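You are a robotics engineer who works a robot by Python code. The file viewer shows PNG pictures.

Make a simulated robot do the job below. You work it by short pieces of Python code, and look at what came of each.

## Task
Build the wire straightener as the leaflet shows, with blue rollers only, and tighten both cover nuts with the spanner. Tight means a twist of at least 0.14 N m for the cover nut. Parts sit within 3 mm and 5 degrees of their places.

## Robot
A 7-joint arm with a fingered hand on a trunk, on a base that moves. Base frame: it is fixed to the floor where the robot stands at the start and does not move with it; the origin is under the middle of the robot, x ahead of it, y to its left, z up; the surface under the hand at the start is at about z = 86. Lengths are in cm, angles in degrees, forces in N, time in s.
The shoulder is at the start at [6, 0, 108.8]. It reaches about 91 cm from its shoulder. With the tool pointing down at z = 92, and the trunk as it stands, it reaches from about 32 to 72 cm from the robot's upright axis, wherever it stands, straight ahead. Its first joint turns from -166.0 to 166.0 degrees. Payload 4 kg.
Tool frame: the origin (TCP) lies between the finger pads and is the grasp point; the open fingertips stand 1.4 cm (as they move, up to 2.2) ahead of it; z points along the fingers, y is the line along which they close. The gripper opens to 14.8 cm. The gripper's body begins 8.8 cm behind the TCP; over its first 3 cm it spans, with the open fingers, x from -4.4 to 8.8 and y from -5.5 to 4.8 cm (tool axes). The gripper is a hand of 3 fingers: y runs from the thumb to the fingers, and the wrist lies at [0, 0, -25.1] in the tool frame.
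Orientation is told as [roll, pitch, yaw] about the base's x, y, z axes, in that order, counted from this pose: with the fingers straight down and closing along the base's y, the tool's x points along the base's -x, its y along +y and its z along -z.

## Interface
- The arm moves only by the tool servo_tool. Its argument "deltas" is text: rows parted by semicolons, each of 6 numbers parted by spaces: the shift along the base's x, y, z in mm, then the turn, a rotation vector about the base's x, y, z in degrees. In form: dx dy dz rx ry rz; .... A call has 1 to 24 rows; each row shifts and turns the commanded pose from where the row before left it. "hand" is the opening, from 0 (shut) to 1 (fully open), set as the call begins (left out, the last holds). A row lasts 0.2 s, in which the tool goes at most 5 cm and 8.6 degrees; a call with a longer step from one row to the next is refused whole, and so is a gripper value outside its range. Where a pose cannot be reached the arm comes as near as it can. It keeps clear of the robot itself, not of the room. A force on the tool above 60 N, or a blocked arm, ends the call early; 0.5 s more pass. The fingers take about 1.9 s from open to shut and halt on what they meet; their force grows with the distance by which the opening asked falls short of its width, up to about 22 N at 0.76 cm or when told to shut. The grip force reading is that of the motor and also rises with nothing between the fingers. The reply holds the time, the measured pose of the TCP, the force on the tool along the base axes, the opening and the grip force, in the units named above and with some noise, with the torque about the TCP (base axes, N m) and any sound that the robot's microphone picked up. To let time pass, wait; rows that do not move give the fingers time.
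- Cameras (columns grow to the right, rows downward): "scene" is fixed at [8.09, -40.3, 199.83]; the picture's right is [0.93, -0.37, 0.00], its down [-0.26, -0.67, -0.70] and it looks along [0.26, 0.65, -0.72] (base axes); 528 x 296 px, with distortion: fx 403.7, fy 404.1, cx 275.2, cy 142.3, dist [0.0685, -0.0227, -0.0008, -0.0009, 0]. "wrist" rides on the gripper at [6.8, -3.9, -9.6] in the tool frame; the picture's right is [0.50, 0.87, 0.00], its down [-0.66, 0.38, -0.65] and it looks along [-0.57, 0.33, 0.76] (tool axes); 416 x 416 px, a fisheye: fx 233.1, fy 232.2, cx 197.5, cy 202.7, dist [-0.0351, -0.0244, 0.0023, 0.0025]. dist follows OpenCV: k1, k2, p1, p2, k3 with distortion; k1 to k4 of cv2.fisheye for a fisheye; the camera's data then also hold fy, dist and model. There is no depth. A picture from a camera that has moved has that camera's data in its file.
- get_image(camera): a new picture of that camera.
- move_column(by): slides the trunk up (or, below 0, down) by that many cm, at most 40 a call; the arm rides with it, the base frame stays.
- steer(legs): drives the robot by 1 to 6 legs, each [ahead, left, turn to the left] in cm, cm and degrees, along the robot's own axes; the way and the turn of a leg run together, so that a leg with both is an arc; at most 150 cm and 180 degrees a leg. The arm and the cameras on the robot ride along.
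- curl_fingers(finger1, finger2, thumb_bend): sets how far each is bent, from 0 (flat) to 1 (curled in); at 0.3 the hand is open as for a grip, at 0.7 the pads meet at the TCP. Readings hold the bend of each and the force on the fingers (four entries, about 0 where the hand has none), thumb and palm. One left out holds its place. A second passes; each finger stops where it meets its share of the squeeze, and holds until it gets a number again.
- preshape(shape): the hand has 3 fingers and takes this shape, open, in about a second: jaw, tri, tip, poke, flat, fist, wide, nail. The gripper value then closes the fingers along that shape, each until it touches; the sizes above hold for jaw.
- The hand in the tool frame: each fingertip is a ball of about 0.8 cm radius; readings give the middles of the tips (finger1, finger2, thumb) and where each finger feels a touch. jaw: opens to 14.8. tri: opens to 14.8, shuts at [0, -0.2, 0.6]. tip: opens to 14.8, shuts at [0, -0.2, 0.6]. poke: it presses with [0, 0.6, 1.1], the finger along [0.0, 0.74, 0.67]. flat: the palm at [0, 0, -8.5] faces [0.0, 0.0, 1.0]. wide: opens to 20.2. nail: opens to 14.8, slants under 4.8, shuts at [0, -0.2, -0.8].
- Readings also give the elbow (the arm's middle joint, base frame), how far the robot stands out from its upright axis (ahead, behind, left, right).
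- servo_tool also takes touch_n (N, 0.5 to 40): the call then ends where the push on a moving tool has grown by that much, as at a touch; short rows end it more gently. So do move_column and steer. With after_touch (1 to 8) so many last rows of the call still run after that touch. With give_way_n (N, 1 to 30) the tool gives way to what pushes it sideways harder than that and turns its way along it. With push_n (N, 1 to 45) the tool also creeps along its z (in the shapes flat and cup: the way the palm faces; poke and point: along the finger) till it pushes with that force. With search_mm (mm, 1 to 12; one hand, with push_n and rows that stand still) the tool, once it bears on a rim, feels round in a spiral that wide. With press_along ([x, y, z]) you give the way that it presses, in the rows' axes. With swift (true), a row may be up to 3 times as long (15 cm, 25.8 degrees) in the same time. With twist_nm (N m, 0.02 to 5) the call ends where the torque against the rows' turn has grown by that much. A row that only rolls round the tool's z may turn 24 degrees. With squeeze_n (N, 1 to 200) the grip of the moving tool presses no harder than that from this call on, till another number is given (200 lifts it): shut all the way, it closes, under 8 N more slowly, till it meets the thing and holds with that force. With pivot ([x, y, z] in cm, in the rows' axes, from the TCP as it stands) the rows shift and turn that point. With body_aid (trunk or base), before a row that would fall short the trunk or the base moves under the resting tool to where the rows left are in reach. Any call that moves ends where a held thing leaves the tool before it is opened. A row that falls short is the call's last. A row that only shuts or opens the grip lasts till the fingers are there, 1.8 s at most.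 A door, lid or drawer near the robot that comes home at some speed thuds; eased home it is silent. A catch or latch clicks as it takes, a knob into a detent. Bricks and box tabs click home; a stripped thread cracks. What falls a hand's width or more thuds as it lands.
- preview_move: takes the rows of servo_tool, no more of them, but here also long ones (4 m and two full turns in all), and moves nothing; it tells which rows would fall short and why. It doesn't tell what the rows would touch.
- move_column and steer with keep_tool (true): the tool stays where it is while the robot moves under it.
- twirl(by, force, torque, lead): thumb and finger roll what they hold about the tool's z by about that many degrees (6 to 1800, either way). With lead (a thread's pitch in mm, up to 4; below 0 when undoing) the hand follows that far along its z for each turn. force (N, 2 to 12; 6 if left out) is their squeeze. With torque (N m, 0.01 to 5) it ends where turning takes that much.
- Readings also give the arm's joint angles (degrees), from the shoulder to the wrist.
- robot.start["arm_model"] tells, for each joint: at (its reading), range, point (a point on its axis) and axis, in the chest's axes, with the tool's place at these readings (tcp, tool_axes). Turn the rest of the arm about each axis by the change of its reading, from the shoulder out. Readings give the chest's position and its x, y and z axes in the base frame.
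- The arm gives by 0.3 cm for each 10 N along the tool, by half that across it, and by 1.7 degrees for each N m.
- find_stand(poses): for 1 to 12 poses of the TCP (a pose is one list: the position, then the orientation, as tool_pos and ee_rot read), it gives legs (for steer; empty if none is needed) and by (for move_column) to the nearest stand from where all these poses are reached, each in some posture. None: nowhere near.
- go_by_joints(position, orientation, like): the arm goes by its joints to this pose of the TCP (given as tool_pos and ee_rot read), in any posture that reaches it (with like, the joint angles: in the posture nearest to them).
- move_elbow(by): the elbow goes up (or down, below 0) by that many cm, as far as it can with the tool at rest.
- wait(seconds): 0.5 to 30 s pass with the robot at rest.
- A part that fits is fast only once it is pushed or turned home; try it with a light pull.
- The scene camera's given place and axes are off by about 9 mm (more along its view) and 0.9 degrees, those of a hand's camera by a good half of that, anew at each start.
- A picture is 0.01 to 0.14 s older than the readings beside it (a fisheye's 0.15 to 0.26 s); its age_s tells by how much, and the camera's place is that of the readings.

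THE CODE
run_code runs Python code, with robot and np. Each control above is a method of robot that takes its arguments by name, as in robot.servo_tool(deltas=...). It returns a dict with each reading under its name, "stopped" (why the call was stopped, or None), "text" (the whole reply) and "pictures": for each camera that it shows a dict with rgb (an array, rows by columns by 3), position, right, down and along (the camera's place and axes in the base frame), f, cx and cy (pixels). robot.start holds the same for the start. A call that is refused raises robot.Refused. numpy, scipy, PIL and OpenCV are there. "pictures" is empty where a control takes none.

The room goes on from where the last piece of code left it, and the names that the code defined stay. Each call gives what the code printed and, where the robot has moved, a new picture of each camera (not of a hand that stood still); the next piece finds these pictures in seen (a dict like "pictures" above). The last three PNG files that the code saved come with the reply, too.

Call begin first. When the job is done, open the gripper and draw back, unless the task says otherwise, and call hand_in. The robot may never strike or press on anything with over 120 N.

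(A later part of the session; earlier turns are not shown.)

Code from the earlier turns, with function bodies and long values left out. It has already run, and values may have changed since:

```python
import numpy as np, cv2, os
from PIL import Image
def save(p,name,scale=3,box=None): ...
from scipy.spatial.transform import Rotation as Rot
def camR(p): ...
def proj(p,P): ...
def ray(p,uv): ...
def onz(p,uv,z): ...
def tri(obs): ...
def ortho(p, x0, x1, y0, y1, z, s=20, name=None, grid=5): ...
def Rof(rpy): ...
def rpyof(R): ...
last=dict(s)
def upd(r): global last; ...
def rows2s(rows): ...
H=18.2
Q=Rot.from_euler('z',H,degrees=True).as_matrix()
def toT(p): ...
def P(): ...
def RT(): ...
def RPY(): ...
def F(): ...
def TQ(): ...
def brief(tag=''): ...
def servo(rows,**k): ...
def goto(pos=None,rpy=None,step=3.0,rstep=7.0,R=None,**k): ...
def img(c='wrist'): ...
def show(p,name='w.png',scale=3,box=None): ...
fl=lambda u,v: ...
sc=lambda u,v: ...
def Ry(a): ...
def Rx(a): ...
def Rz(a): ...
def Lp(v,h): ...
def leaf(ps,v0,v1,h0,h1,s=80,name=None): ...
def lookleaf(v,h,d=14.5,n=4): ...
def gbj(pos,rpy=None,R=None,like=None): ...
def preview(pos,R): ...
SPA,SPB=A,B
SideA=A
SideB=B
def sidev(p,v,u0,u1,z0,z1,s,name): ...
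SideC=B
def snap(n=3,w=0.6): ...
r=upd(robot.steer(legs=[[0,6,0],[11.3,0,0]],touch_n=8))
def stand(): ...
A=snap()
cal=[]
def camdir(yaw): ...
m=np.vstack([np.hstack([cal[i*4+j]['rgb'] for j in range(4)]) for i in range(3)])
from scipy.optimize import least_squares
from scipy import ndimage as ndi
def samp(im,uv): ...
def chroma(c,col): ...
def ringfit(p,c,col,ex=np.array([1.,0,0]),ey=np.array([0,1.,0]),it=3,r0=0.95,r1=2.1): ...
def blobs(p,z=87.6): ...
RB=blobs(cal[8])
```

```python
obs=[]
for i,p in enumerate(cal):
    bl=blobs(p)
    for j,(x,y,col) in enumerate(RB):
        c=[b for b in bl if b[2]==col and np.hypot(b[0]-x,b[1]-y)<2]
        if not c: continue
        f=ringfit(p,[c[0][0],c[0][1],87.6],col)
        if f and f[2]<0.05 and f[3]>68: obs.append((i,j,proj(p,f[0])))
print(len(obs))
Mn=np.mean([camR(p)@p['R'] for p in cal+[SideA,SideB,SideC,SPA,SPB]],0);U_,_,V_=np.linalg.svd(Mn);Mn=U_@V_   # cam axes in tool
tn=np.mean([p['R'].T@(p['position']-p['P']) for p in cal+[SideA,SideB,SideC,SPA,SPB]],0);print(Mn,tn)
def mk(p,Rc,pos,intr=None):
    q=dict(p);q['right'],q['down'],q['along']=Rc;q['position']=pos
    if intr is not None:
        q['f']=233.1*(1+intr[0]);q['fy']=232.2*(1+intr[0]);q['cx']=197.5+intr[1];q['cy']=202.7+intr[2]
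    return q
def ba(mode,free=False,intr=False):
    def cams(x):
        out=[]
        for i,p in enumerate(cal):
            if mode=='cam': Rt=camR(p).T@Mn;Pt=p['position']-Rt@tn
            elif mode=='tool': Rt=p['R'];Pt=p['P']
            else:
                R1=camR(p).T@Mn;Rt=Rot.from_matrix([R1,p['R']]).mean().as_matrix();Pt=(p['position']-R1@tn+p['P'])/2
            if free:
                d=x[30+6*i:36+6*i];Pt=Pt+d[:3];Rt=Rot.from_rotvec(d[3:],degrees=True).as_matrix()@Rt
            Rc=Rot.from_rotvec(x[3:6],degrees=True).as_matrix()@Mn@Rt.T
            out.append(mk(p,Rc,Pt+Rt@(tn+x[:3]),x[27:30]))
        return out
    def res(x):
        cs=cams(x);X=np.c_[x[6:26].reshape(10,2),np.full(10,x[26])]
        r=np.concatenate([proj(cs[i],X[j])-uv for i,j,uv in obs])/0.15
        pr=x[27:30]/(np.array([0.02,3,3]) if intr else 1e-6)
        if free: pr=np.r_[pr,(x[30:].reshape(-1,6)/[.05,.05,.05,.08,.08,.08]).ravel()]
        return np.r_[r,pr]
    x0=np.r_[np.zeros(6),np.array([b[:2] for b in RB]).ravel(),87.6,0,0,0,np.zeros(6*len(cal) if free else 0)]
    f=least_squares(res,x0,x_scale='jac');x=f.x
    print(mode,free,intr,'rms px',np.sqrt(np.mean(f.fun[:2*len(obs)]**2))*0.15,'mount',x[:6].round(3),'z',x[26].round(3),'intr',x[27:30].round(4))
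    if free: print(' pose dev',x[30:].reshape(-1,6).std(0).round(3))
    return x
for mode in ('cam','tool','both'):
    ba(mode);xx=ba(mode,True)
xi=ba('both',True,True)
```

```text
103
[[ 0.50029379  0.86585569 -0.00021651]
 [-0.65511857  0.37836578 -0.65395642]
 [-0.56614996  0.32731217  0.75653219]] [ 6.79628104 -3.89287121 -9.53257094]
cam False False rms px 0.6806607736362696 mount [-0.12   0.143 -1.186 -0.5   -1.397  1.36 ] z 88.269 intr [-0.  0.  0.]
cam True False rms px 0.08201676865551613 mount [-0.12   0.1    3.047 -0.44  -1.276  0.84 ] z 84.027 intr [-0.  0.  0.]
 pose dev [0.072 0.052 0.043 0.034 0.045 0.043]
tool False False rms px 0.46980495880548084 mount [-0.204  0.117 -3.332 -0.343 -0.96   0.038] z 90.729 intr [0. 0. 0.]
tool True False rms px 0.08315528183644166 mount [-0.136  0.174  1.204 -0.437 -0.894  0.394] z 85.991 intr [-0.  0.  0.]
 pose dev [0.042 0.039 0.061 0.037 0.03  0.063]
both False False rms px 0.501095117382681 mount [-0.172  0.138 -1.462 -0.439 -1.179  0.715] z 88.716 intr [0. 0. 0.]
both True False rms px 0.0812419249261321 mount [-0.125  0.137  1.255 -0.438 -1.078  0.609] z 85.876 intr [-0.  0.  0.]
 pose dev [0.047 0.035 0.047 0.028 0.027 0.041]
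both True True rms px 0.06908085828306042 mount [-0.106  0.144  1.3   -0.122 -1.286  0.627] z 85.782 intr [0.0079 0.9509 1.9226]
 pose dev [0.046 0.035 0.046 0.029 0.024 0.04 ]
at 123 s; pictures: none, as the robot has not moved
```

```python
for Rr,pos in [(Ry(-25)@Rof([0,0,30]),(68,70,100)),(Rx(20)@Rof([0,0,-30]),(62,72,100)),(Rx(-25)@Rof([0,0,-30]),(62,66,99)),(Ry(18)@Rof([0,0,-30]),(54,68,100)),(Rof([0,0,-30]),(50,78,100)),(Rof([0,0,-30]),(50,58,100)),(Ry(-28)@Rof([0,0,-120]),(70,68,100)),(Rx(22)@Rof([0,0,-120]),(64,74,100)),(Rof([0,0,-120]),(62,82,98)),(Ry(-28)@Rof([0,0,-200]),(72,68,100)),(Rx(-22)@Rof([0,0,-200]),(62,66,100))]:
    goto(pos,R=Rr);cal.append(snap(2));brief();print(last['elbow'],last['joint angles'])
goto([58,68,102],[0,0,-120])
obs=[]
for i,p in enumerate(cal):
    bl=blobs(p)
    for j,(x,y,col) in enumerate(RB):
        c=[b for b in bl if b[2]==col and np.hypot(b[0]-x,b[1]-y)<2]
        if not c: continue
        f=ringfit(p,[c[0][0],c[0][1],87.6],col)
        if f and f[2]<0.05 and f[3]>68: obs.append((i,j,proj(p,f[0])))
print(len(obs))
for mode in ('cam','tool','both'):
    xx=ba(mode,True)
xi=ba('both',True,True)
```

```text
t 125.3 P [ 68.05  70.09 100.2 ] rpy [-13.  -21.7  32.4] F [-0.2 -0.5  0. ] T [-0.03 -0.01  0.02] gap 14.79 gf 0.1 stop None
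[6.73, 65.14, 123.8] [13.1, 7.1, 32.1, 92.1, -13.0, 58.2, -97.6]
 t 128.4 P [62.02 71.9  99.95] rpy [ 17.5   9.9 -28.5] F [ 0.1  0.3 -0.2] T [ 0.01 -0.    0.04] gap 14.79 gf 0.0 stop None
[10.35, 64.17, 122.88] [15.9, 13.1, 26.4, 83.6, 14.1, 81.4, -52.3]
 t 130.8 P [62.06 66.13 98.92] rpy [-22.1 -12.1 -27.6] F [0.2 0.3 0.2] T [ 0.02 -0.03 -0.01] gap 14.79 gf 0.0 stop None
[12.29, 69.11, 121.58] [-4.6, 19.0, 23.7, 78.9, -29.6, 95.6, -32.2]
 t 132.8 P [ 53.99  67.94 100.05] rpy [ -9.1  15.5 -31.1] F [ 0.4  0.4 -0.1] T [ 0.03 -0.01 -0.03] gap 14.79 gf 0.1 stop None
[10.05, 65.77, 122.92] [7.8, 13.5, 23.8, 81.9, -0.5, 102.9, -44.2]
 t 134.6 P [ 49.96  78.   100.11] rpy [  0.   0. -30.] F [-0.2 -0.3  1.6] T [0.02 0.03 0.02] gap 14.79 gf 0.1 stop None
[1.62, 65.27, 124.4] [-0.8, -0.4, 30.2, 95.7, 0.2, 84.7, -29.3]
 t 137.0 P [49.94 58.04 99.8 ] rpy [ -0.1   0.1 -30. ] F [-0.6 -0.1 -0.1] T [-0.05  0.02  0.  ] gap 14.79 gf 0.0 stop None
[-2.37, 62.81, 124.58] [12.4, -9.0, 8.6, 105.1, 1.3, 83.9, -64.3]
 t 140.8 P [ 70.16  67.91 100.11] rpy [  25.1   13.4 -117.3] F [ 0.6 -0.2  0.3] T [-0.   -0.01  0.  ] gap 14.79 gf 0.0 stop None
[6.74, 65.38, 123.99] [2.8, 7.0, 17.3, 92.6, -11.1, 53.6, 48.3]
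 t 143.1 P [63.89 73.91 99.82] rpy [ -11.7   19.1 -121.8] F [-0.6  0.4  0.6] T [ 0.04 -0.03 -0.02] gap 14.79 gf 0.1 stop None
[12.18, 65.28, 122.2] [12.9, 16.9, 25.5, 79.4, 14.9, 81.3, 39.1]
 t 145.0 P [61.98 82.   98.18] rpy [   0.2    0.1 -120.2] F [-0.3  0.5  0.9] T [-0.02  0.01 -0.01] gap 14.79 gf 0.0 stop None
[13.07, 71.47, 120.48] [-11.1, 23.4, 25.3, 70.2, -9.8, 88.3, 64.8]
 t 148.4 P [72.19 67.94 99.96] rpy [-10.3  25.9 157.9] F [ 0.4 -0.6  0.1] T [ 0.02 -0.01 -0.01] gap 14.79 gf 0.0 stop None
[8.51, 66.96, 123.21] [-4.8, 10.5, 8.1, 88.3, -8.3, 54.2, 125.0]
 t 150.6 P [61.65 65.97 99.79] rpy [ 20.8   7.8 161.2] F [0.6 0.2 0.7] T [ 0.03 -0.02  0.  ] gap 14.79 gf 0.0 stop None
[10.19, 69.96, 122.24] [-14.8, 16.3, 7.9, 78.5, -22.8, 93.4, 132.7]
190
cam True False rms px 0.07698867359338082 mount [-0.079  0.24  -0.726 -0.442 -0.594  0.072] z 87.923 intr [0. 0. 0.]
 pose dev [0.064 0.047 0.058 0.03  0.045 0.039]
tool True False rms px 0.07783646892629686 mount [-0.087  0.239 -0.89  -0.438 -0.486 -0.034] z 88.065 intr [0. 0. 0.]
 pose dev [0.046 0.039 0.055 0.034 0.031 0.052]
both True False rms px 0.07510640827296283 mount [-0.083  0.24  -0.808 -0.44  -0.539  0.019] z 87.995 intr [0. 0. 0.]
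 pose dev [0.046 0.031 0.041 0.027 0.031 0.035]
both True True rms px 0.0685679823566784 mount [-0.078  0.25  -0.85  -0.235 -0.685  0.013] z 88.015 intr [0.0019 0.6836 1.0047]
 pose dev [0.046 0.031 0.041 0.026 0.03  0.036]
at 153 s; pictures: scene, wrist
```

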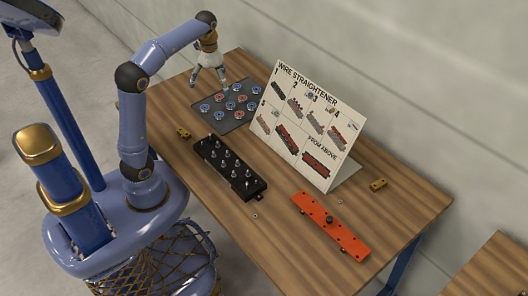

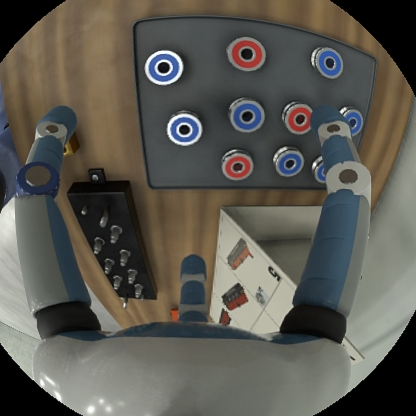

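```python
xc=ba('both',True)
MC=Rot.from_rotvec(xc[3:6],degrees=True).as_matrix()@Mn;TC=tn+xc[:3]
ROL=np.c_[xc[6:26].reshape(10,2),np.full(10,xc[26])];print(ROL.round(2),TC)
def fix(p):
    R1=camR(p).T@Mn;Rt=Rot.from_matrix([R1,p['R']]).mean().as_matrix();Pt=(p['position']-R1@tn+p['P'])/2
    q=mk(p,MC@Rt.T,Pt+Rt@TC);q['P']=Pt;q['R']=Rt;q['fixed']=True
    return q
def look(n=2,w=0.6): return fix(snap(n,w))
def intool(p):
    q=mk(p,MC,TC.copy());return q
def circ(c,r,n=(0,0,1),k=48):
    n=np.array(n,float);n/=np.linalg.norm(n);a=np.cross(n,[1,0,0] if abs(n[0])<.9 else [0,1,0]);a/=np.linalg.norm(a);b=np.cross(n,a)
    t=np.linspace(0,2*np.pi,k+1);return np.array(c)+r*(np.cos(t)[:,None]*a+np.sin(t)[:,None]*b)
def over(p,curves,name='a.png',scale=3,box=None,cols=None,gamma=1.0):
    box=box or (0,0,416,416);box=[int(np.clip(b,0,416)) for b in box]
    im=p['rgb'][box[1]:box[3],box[0]:box[2]]
    if gamma!=1: im=(255*(im/255.)**gamma).astype(np.uint8)
    im=cv2.resize(im,None,fx=scale,fy=scale,interpolation=cv2.INTER_CUBIC)
    for i,c in enumerate(curves):
        uv=(proj(p,c)-box[:2]+.5)*scale-.5
        col=cols[i] if cols else (0,255,0)
        cv2.polylines(im,[np.round(uv*16).astype(np.int32)],False,col,1,cv2.LINE_AA,4)
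    im=im[::-1,::-1].copy()
    if name: Image.fromarray(im).save(name)
    return im
A=look();At=intool(A)
over(At,[circ(t,0.8,t-TC) for t in A['tips']],'a.png',4,(0,80,416,300))
goto([48,52,101],[0,0,-30]);goto([44,45,97],[0,0,-30]);B1=look(4);brief();show(B1,'b.png',4,(0,0,416,260))
```

```text
both True False rms px 0.07510640827296283 mount [-0.083  0.24  -0.808 -0.44  -0.539  0.019] z 87.995 intr [0. 0. 0.]
 pose dev [0.046 0.031 0.041 0.027 0.031 0.035]
[[78.74 68.42 87.99]
 [76.7  60.54 87.99]
 [73.54 75.53 87.99]
 [70.55 61.37 87.99]
 [64.16 67.39 87.99]
 [57.18 65.62 87.99]
 [55.21 72.98 87.99]
 [70.65 67.65 87.99]
 [63.64 74.65 87.99]
 [63.64 60.63 87.99]] [  6.71318015  -3.6533488  -10.34092032]
 t 158.8 P [43.93 45.05 96.74] rpy [ -0.4   0.  -30.4] F [ 1.  -0.1  0.2] T [-0.04  0.05  0.  ] gap 14.79 gf 0.1 stop None
at 159 s; pictures: scene, wrist, a.png, b.png
```

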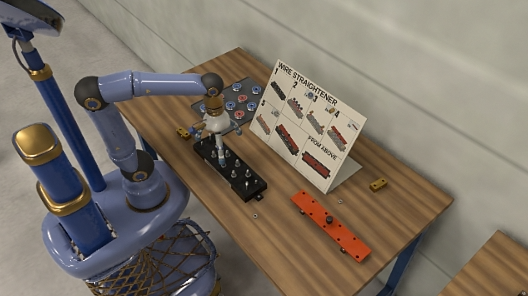

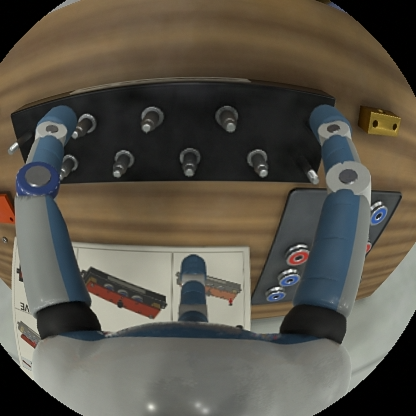

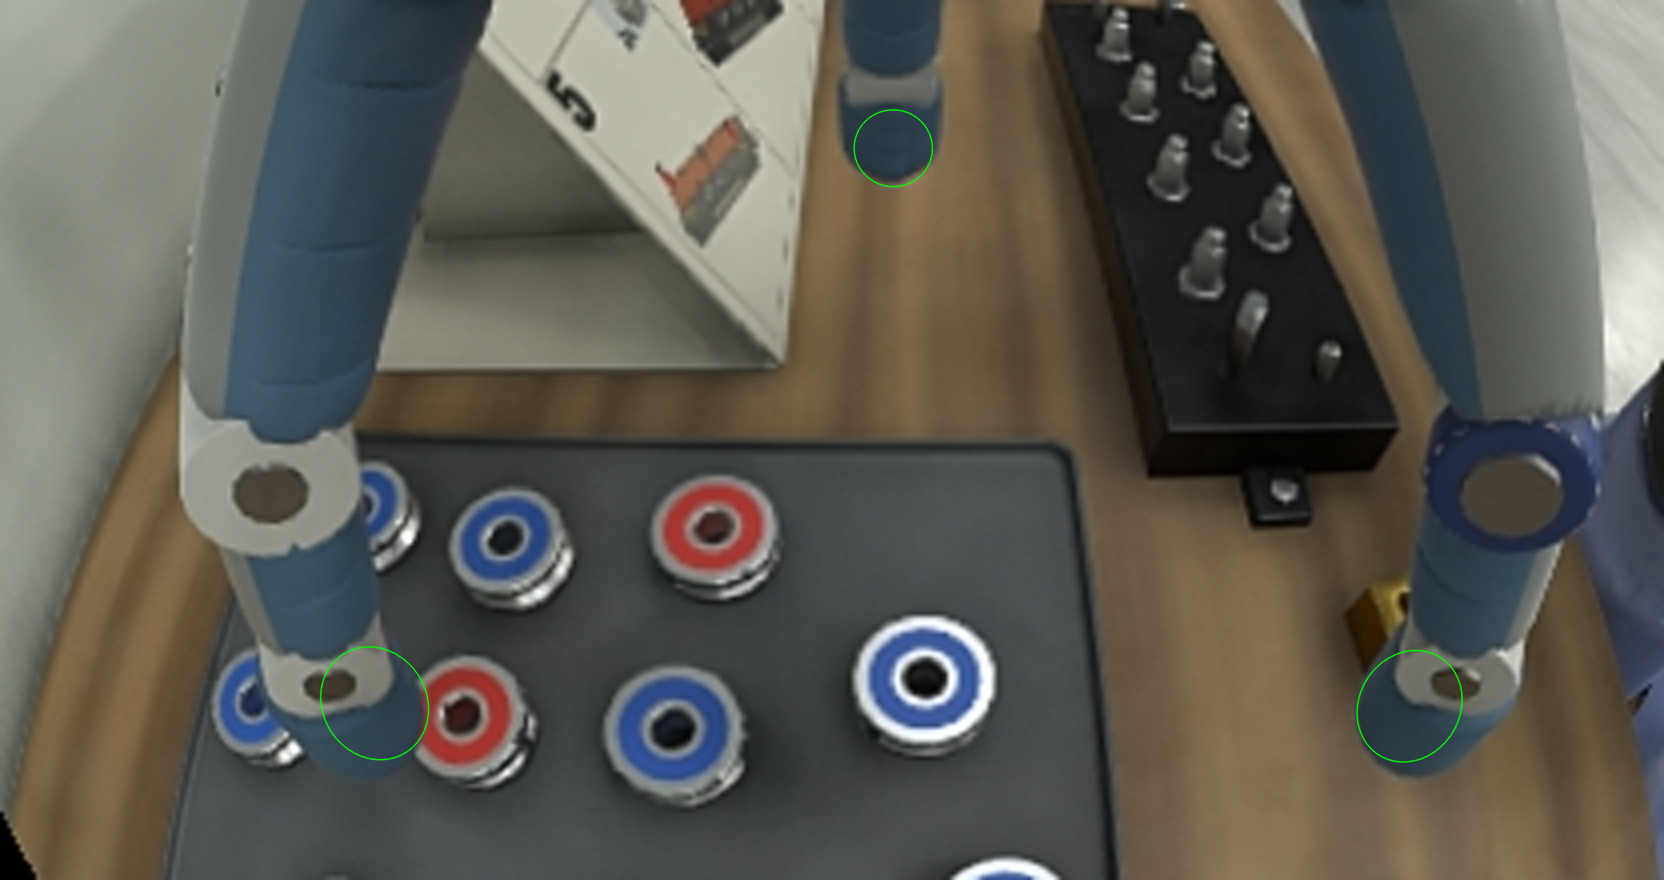

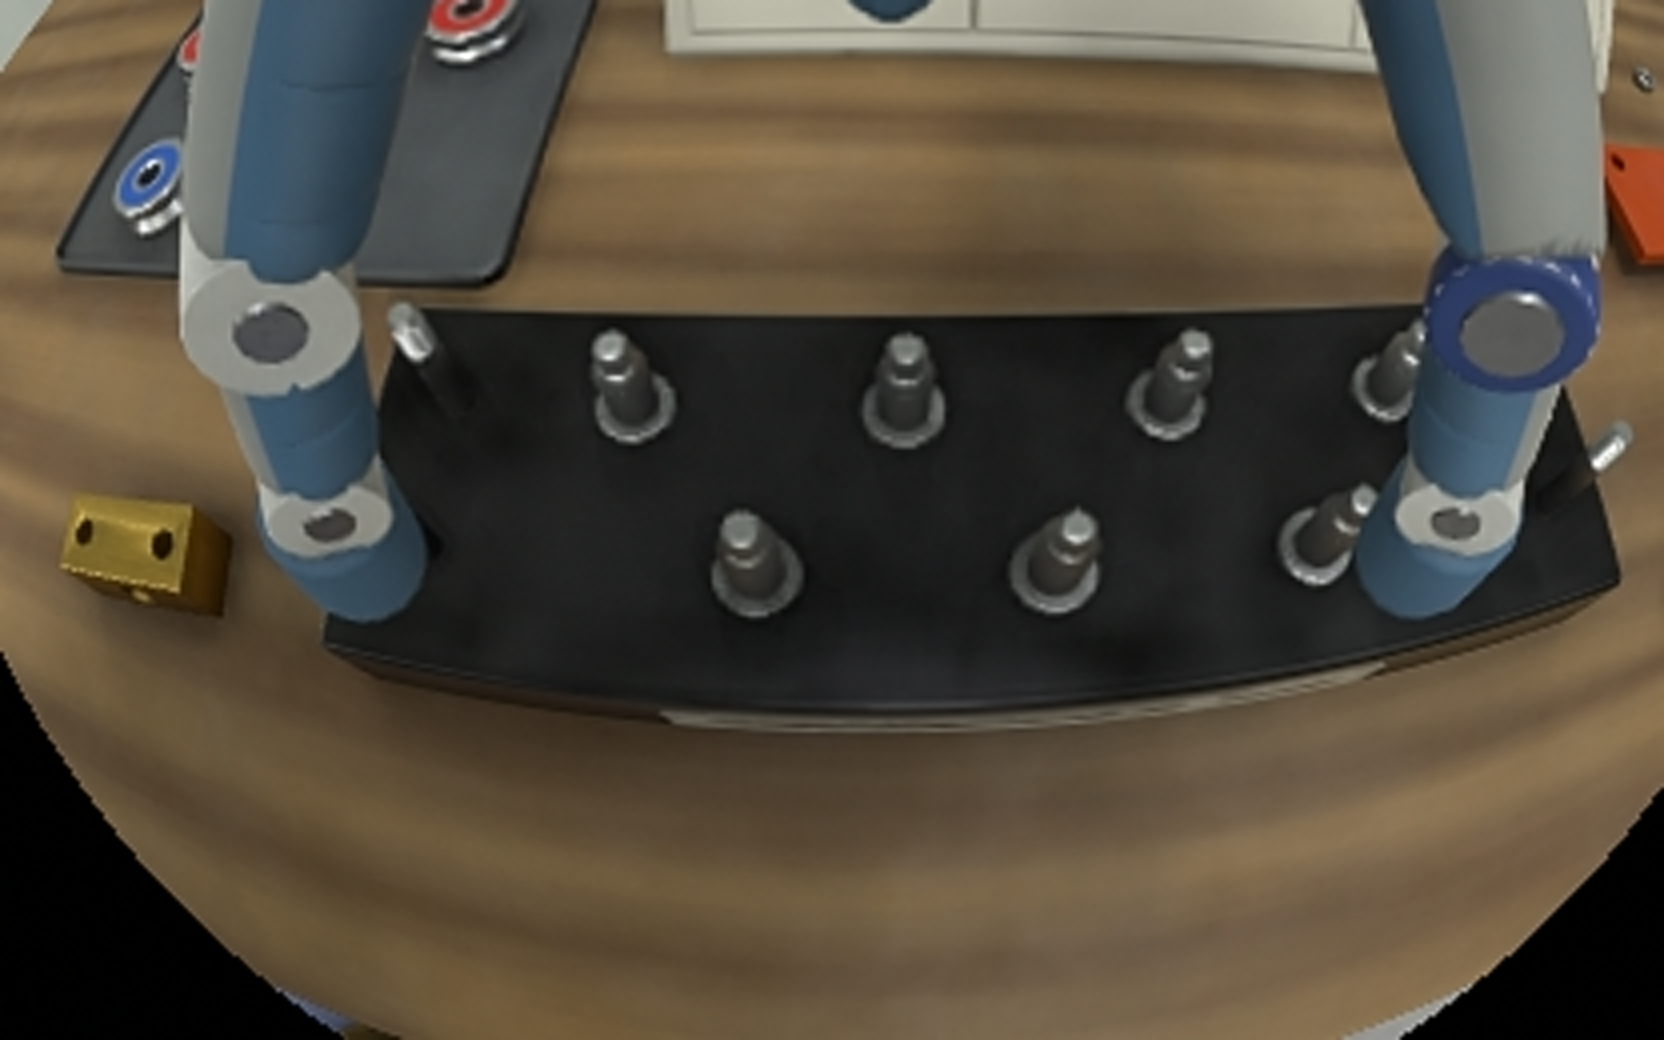

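```python
BP=[B1]
for pos,yaw in [((47,35,98),-30),((47,53,98),-30),((46,50,99),-120),((46,34,99),-120),((43,34,98),-210),((43,48,98),-210)]:
    goto(pos,[0,0,yaw]);BP.append(look(3));brief();print(last['elbow'],last['joint angles'])
m=np.vstack([ortho(p,38,53,21,61,88.6,36,grid=5) for p in (BP[0],BP[1],BP[2])]);Image.fromarray(m).save('a.png')
m=np.vstack([ortho(p,38,53,21,61,88.6,36,grid=5) for p in (BP[3],BP[5],BP[6])]);Image.fromarray(m).save('b.png')
```

```text
t 160.6 P [47.13 35.07 98.13] rpy [  0.    0.2 -30.1] F [-0.1 -0.2  0.2] T [0.01 0.02 0.  ] gap 14.79 gf 0.0 stop None
[4.21, 61.03, 124.58] [22.1, 1.9, -19.3, 96.7, 0.6, 81.6, -101.7]
 t 162.8 P [46.77 52.76 98.02] rpy [  0.    0.2 -30. ] F [-0.8 -0.1  0. ] T [0.   0.   0.02] gap 14.79 gf 0.1 stop None
[-4.45, 61.68, 124.34] [9.8, -13.0, -2.7, 111.7, -0.6, 81.4, -72.6]
 t 166.5 P [46.07 50.13 99.15] rpy [   0.1   -0.2 -120. ] F [-0.9  0.6 -0.3] T [ 0.01  0.04 -0.02] gap 14.79 gf 0.0 stop None
[-4.38, 63.06, 124.19] [22.6, -12.9, 3.2, 109.9, 0.5, 82.9, 10.2]
 t 168.7 P [46.11 34.1  99.  ] rpy [   0.1   -0.2 -120. ] F [ 1.   0.2 -0.1] T [0.01 0.04 0.01] gap 14.79 gf 0.1 stop None
[3.6, 60.75, 124.4] [31.6, 1.4, -11.6, 95.7, 0.1, 82.8, -13.5]
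 t 172.3 P [43.04 33.88 97.73] rpy [  0.    0.3 150.3] F [ 0.7 -0.4  0.1] T [ 0.02 -0.02  0.01] gap 14.79 gf 0.0 stop None
[1.36, 61.19, 124.62] [32.7, -2.1, -13.5, 101.3, -0.4, 80.5, 73.2]
 t 174.4 P [42.99 48.03 98.09] rpy [ -0.4   0.1 149.8] F [-0.3 -0.2 -0.9] T [-0.03 -0.01  0.  ] gap 14.79 gf 0.0 stop None
[-6.43, 63.85, 124.32] [28.8, -16.5, 2.5, 114.6, 1.0, 81.8, 93.4]
at 174 s; pictures: scene, wrist, a.png, b.png
```

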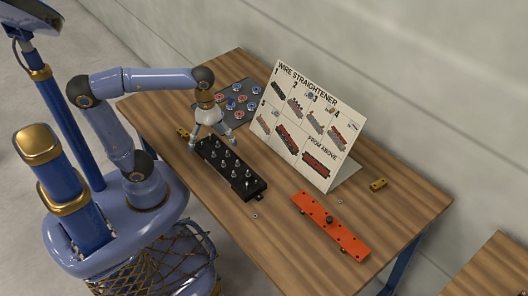

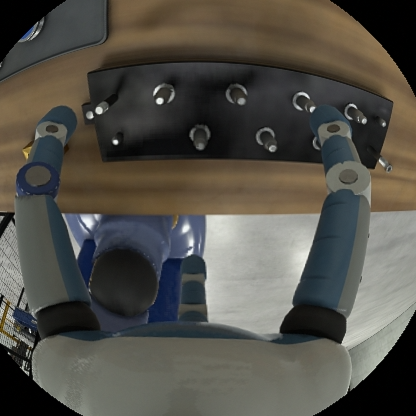

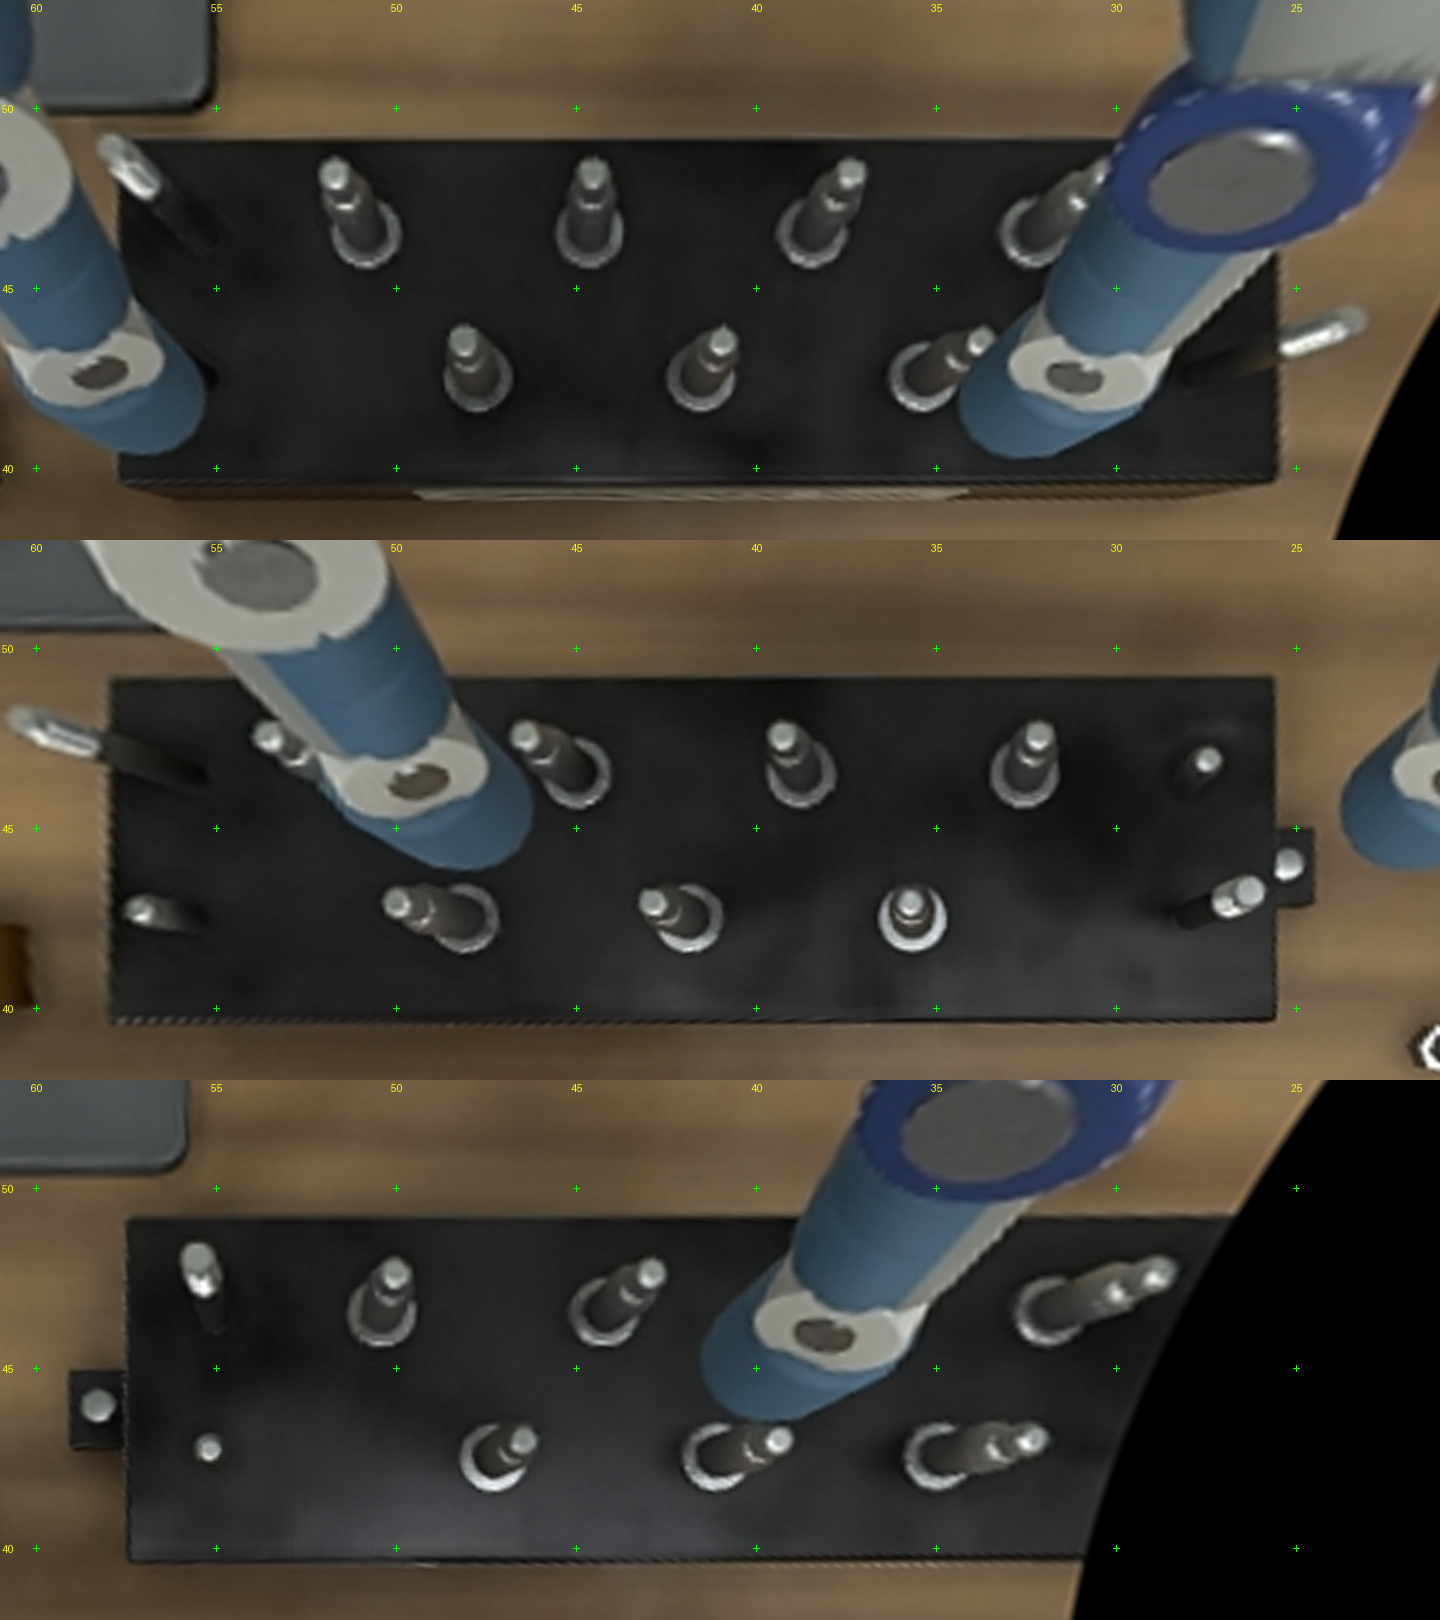

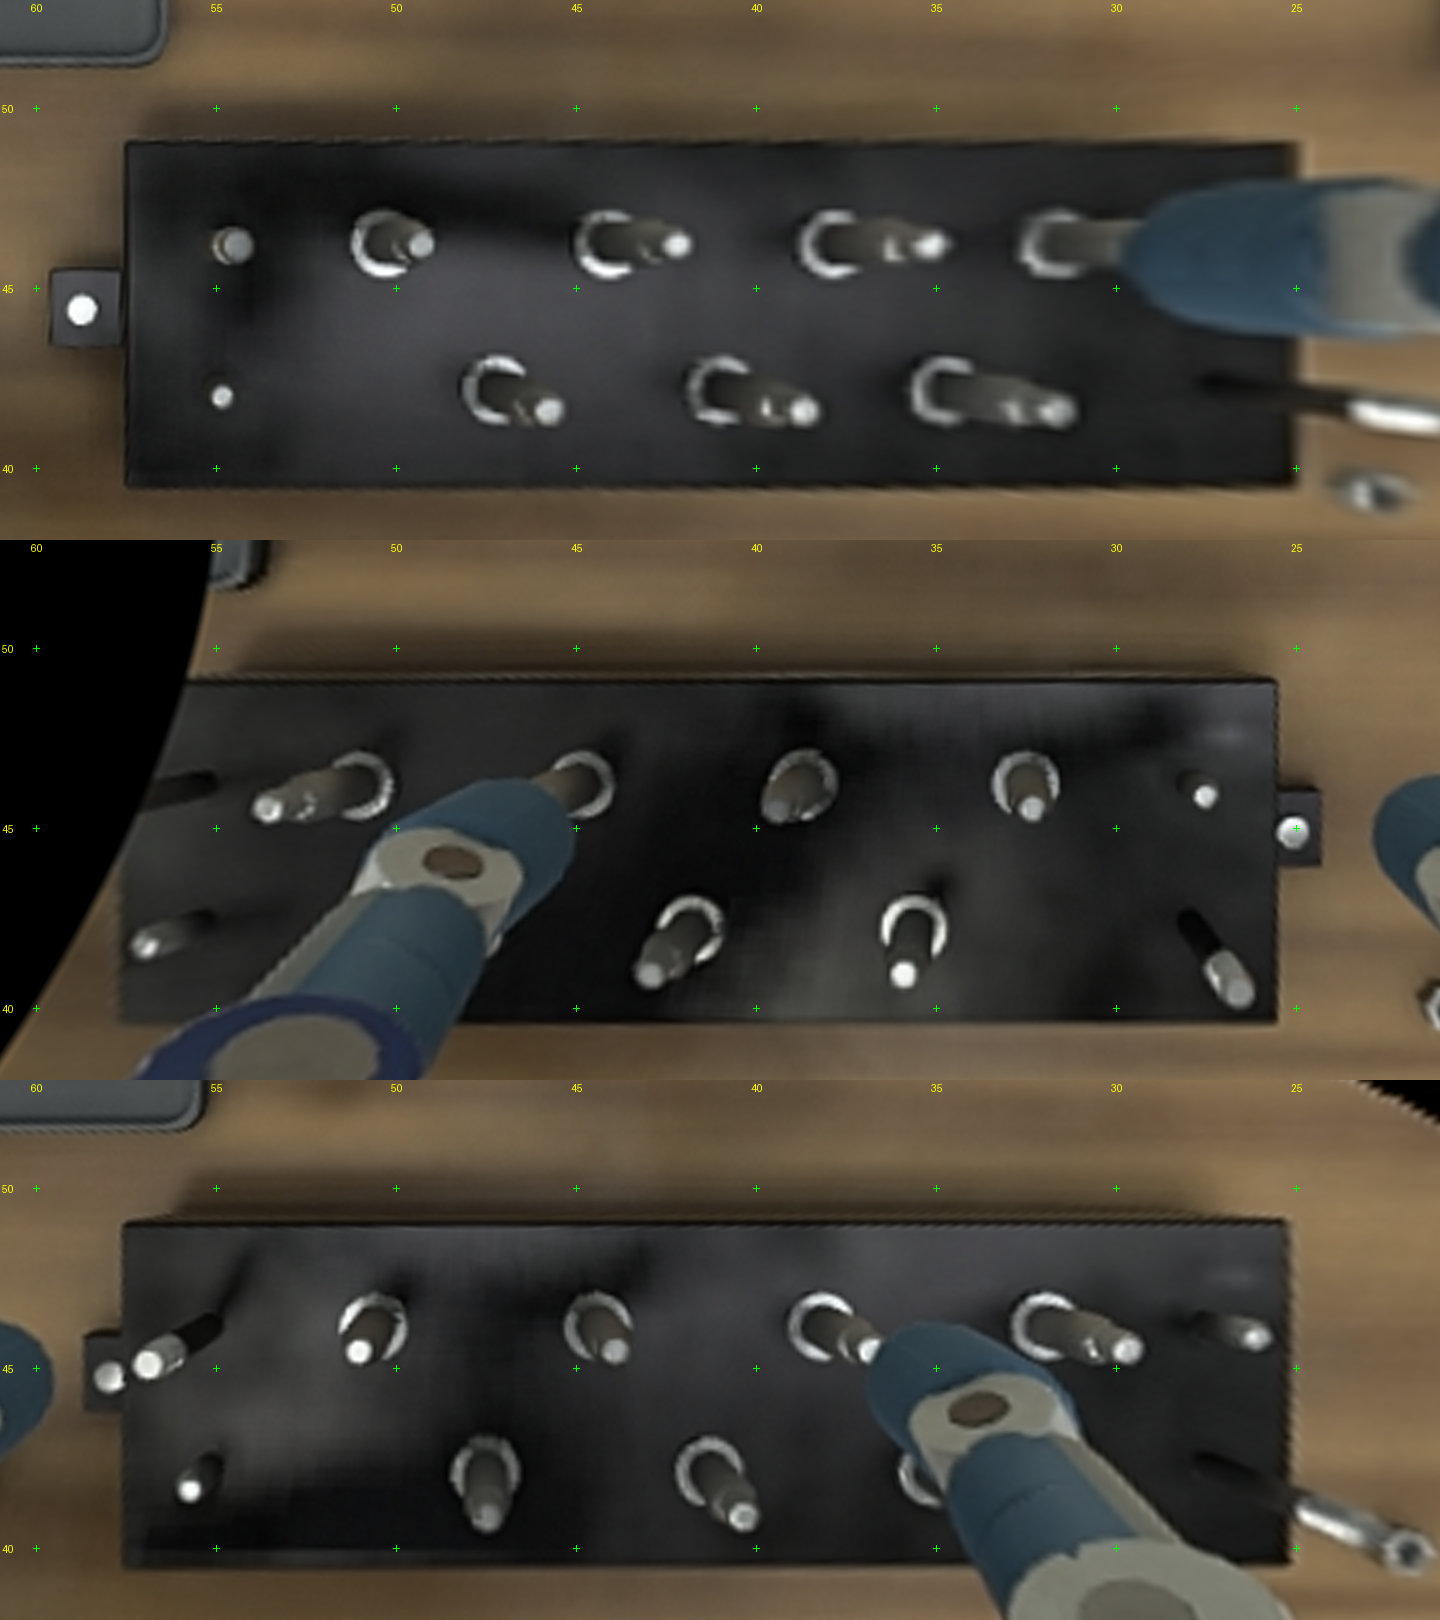

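```python
def opx(p,px,py,u1=53,v1=61,s=36,z=88.6,Hh=540): return proj(p,np.array([u1-((py%Hh)+.5)/s,v1-(px+.5)/s,z]))
picks={0:dict(P1=(335,173),P2=(593,173),P3=(852,173),F1=(463,341),F2=(722,342),F3=(980,342),SL=(113,149),SR=(1350,321)),
1:dict(P1=(268,736),P2=(525,736),P3=(783,736),P4=(1040,736),F1=(397,903),F2=(653,903),F3=(911,903),pR=(1208,760),SR=(1249,890),pL=(138,910),SL=(22,720)),
2:dict(P1=(396,1274),P2=(652,1274),P4=(1160,1273),F1=(523,1441),F2=(779,1441),F3=(1034,1440),SL=(197,1257),pL=(208,1449)),
3:dict(P1=(421,244),P2=(677,244),P3=(932,244),F1=(549,410),F2=(804,410),F3=(1058,411),SL=(237,245),pL=(222,396)),
5:dict(P1=(266,808),P3=(776,809),P4=(1032,808),F2=(649,974),F3=(903,974),pR=(1205,795),SR=(1239,993),pL=(146,945)),
6:dict(P1=(358,1351),P2=(614,1351),P3=(871,1351),P4=(1128,1350),F1=(487,1517),F2=(743,1517),SL=(148,1364),pL=(190,1490),pR=(1256,1336))}
PT={}
for k in ['P1','P2','P3','P4','F1','F2','F3','SL','SR','pL','pR']:
    X,e=tri([(BP[i],opx(BP[i],*d[k])) for i,d in picks.items() if k in d]);PT[k]=X;print(k,X.round(2),np.abs(e).max())
cp={0:dict(P1=(366,233),P2=(589,233),P3=(811,233),F1=(478,377),F2=(701,377),C=(1279,481)),1:dict(P2=(577,773),P3=(801,773),F1=(465,918),F2=(689,918),C=(1275,1019)),2:dict(P1=(382,1312),P2=(603,1312),F1=(493,1457),F2=(716,1456)),3:dict(P1=(385,244),P2=(608,244),P3=(831,244),F1=(496,389),F2=(720,389)),5:dict(P3=(804,784),F2=(691,929),C=(1277,1021)),6:dict(P1=(374,1327),P2=(598,1327),P3=(822,1327),F1=(486,1471),F2=(709,1471),C=(1291,1563))}
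for k in ['P1','P2','P3','F1','F2','C']:
    X,e=tri([(BP[i],opx(BP[i],*d[k])) for i,d in cp.items() if k in d]);print('collar',k,X.round(2),np.abs(e).max())
```

```text
P1 [46.26 50.55 91.71] 1.18
P2 [46.23 44.58 91.79] 1.01
P3 [46.26 38.57 91.71] 0.9
P4 [46.31 32.56 91.72] 0.6
F1 [42.34 47.57 91.78] 1.11
F2 [42.36 41.57 91.72] 1.3
F3 [42.36 35.59 91.7 ] 1.23
SL [46.19 55.05 92.71] 1.21
SR [42.48 28.03 92.49] 0.6
pL [42.41 55.04 90.35] 1.06
pR [46.29 28.06 90.33] 0.63
collar P1 [46.23 50.53 89.27] 1.07
collar P2 [46.23 44.57 89.31] 1.11
collar P3 [46.27 38.56 89.21] 1.16
collar F1 [42.36 47.56 89.32] 0.93
collar F2 [42.38 41.56 89.27] 1.09
collar C [39.68 25.57 88.78] 1.09
at 174 s; pictures: none, as the robot has not moved
```

```python
BC=np.array([44.31,41.56]);BY=0.12
def bp(a,b): return BC+Rz(BY)[:2,:2]@np.array([a,b])
POST=dict(P1=bp(1.95,9),P2=bp(1.95,3),P3=bp(1.95,-3),P4=bp(1.95,-9),F1=bp(-1.95,6),F2=bp(-1.95,0),F3=bp(-1.95,-6),SL=bp(1.95,13.5),SR=bp(-1.95,-13.5),pL=bp(-1.95,13.5),pR=bp(1.95,-13.5))
goto([52,62,101],[0,0,-120])
def hand(h,n=1,**k): return servo([[0]*6]*n,hand=float(h),**k)
ims=[]
for shp in ('tri','nail'):
    upd(robot.preshape(shape=shp))
    for h in (1,0.6,0.45,0.35,0.3,0.25,0.2,0.15,0.1,0.05,0):
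        hand(h,2);print(shp,h,last['t'],last['finger_gap'],last['bend'],last['fingertips'],last['gripper_force'])
        if h in (0.3,0.15,0): 
            p=intool(look(1,0.5));ims.append(over(p,[circ(t,0.8,t-TC) for t in p['tips']],None,3,(90,100,310,320)))
Image.fromarray(np.vstack([np.hstack(ims[:3]),np.hstack(ims[3:])])).save('a.png')
```

```text
tri 1 178.7 14.79 [0.3, 0.3, 0.3] [[7.05, 4.12, 0.58], [-7.06, 4.01, 0.62], [0.0, -8.24, 0.62]] 0.1
tri 0.6 180.7 9.0 [0.46, 0.46, 0.46] [[4.53, 2.6, 0.67], [-4.52, 2.6, 0.57], [-0.01, -5.22, 0.61]] 0.1
tri 0.45 181.9 6.61 [0.52, 0.52, 0.52] [[3.56, 2.11, 0.55], [-3.57, 2.2, 0.64], [0.01, -4.11, 0.59]] 0.1
tri 0.35 183.1 5.09 [0.56, 0.56, 0.56] [[2.92, 1.67, 0.6], [-2.99, 1.67, 0.52], [-0.05, -3.44, 0.61]] 0.0
tri 0.3 184.3 4.38 [0.58, 0.58, 0.58] [[2.6, 1.41, 0.63], [-2.56, 1.52, 0.56], [-0.06, -3.05, 0.62]] 0.0
tri 0.25 185.7 3.55 [0.61, 0.61, 0.6] [[2.26, 1.32, 0.65], [-2.2, 1.33, 0.63], [0.01, -2.6, 0.58]] 0.0
tri 0.2 186.9 2.89 [0.63, 0.63, 0.62] [[1.88, 1.06, 0.62], [-1.95, 1.1, 0.64], [0.0, -2.23, 0.53]] 0.1
tri 0.15 187.9 1.99 [0.64, 0.64, 0.65] [[1.63, 0.87, 0.64], [-1.67, 0.93, 0.63], [0.03, -1.88, 0.61]] 0.0
tri 0.1 189.3 1.45 [0.68, 0.68, 0.66] [[1.16, 0.57, 0.45], [-1.06, 0.59, 0.52], [-0.05, -1.3, 0.54]] 0.1
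tri 0.05 190.4 0.63 [0.68, 0.68, 0.68] [[1.02, 0.56, 0.62], [-1.11, 0.54, 0.59], [-0.01, -1.19, 0.62]] 0.0
tri 0 191.5 0.0 [0.71, 0.71, 0.7] [[0.48, 0.48, 0.51], [-0.51, 0.37, 0.47], [-0.07, -0.46, 0.59]] 22.1
nail 1 193.7 14.67 [0.3, 0.3, 0.3] [[7.12, 4.09, 0.58], [-7.04, 4.05, 0.57], [0.05, -8.15, 0.54]] 0.1
nail 0.6 195.4 8.86 [0.46, 0.46, 0.46] [[4.43, 2.59, 0.55], [-4.43, 2.64, 0.58], [0.03, -5.33, 0.61]] 0.0
nail 0.45 196.9 6.75 [0.55, 0.55, 0.5] [[3.27, 1.88, 0.28], [-3.18, 1.81, 0.18], [-0.08, -4.05, 0.43]] 0.0
nail 0.35 198.2 5.12 [0.6, 0.6, 0.48] [[2.71, 1.6, -0.62], [-2.79, 1.57, -0.52], [0.0, -3.41, -0.58]] 0.1
nail 0.3 199.2 4.62 [0.63, 0.62, 0.51] [[2.51, 1.58, -0.73], [-2.59, 1.54, -0.77], [-0.05, -2.99, -0.79]] 0.1
nail 0.25 200.7 3.47 [0.66, 0.66, 0.53] [[2.13, 1.16, -0.78], [-2.17, 1.19, -0.87], [0.05, -2.63, -0.84]] 0.1
nail 0.2 201.7 2.82 [0.68, 0.68, 0.55] [[1.86, 1.17, -0.74], [-1.93, 1.09, -0.83], [-0.08, -2.29, -0.83]] 0.1
nail 0.15 203.0 2.06 [0.7, 0.7, 0.57] [[1.54, 0.94, -0.75], [-1.55, 0.83, -0.82], [0.02, -1.91, -0.72]] 0.1
nail 0.1 204.7 1.47 [0.72, 0.72, 0.59] [[1.28, 0.87, -0.92], [-1.2, 0.65, -0.9], [0.05, -1.54, -0.86]] 0.1
nail 0.05 205.9 0.72 [0.73, 0.73, 0.62] [[0.92, 0.6, -0.94], [-0.97, 0.65, -0.82], [0.01, -1.06, -0.88]] 0.0
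nail 0 207.0 0.02 [0.75, 0.75, 0.84] [[0.57, 0.39, -0.93], [-0.51, 0.38, -0.89], [0.0, -0.49, -0.85]] 22.0
at 208 s; pictures: scene, wrist, a.png
```

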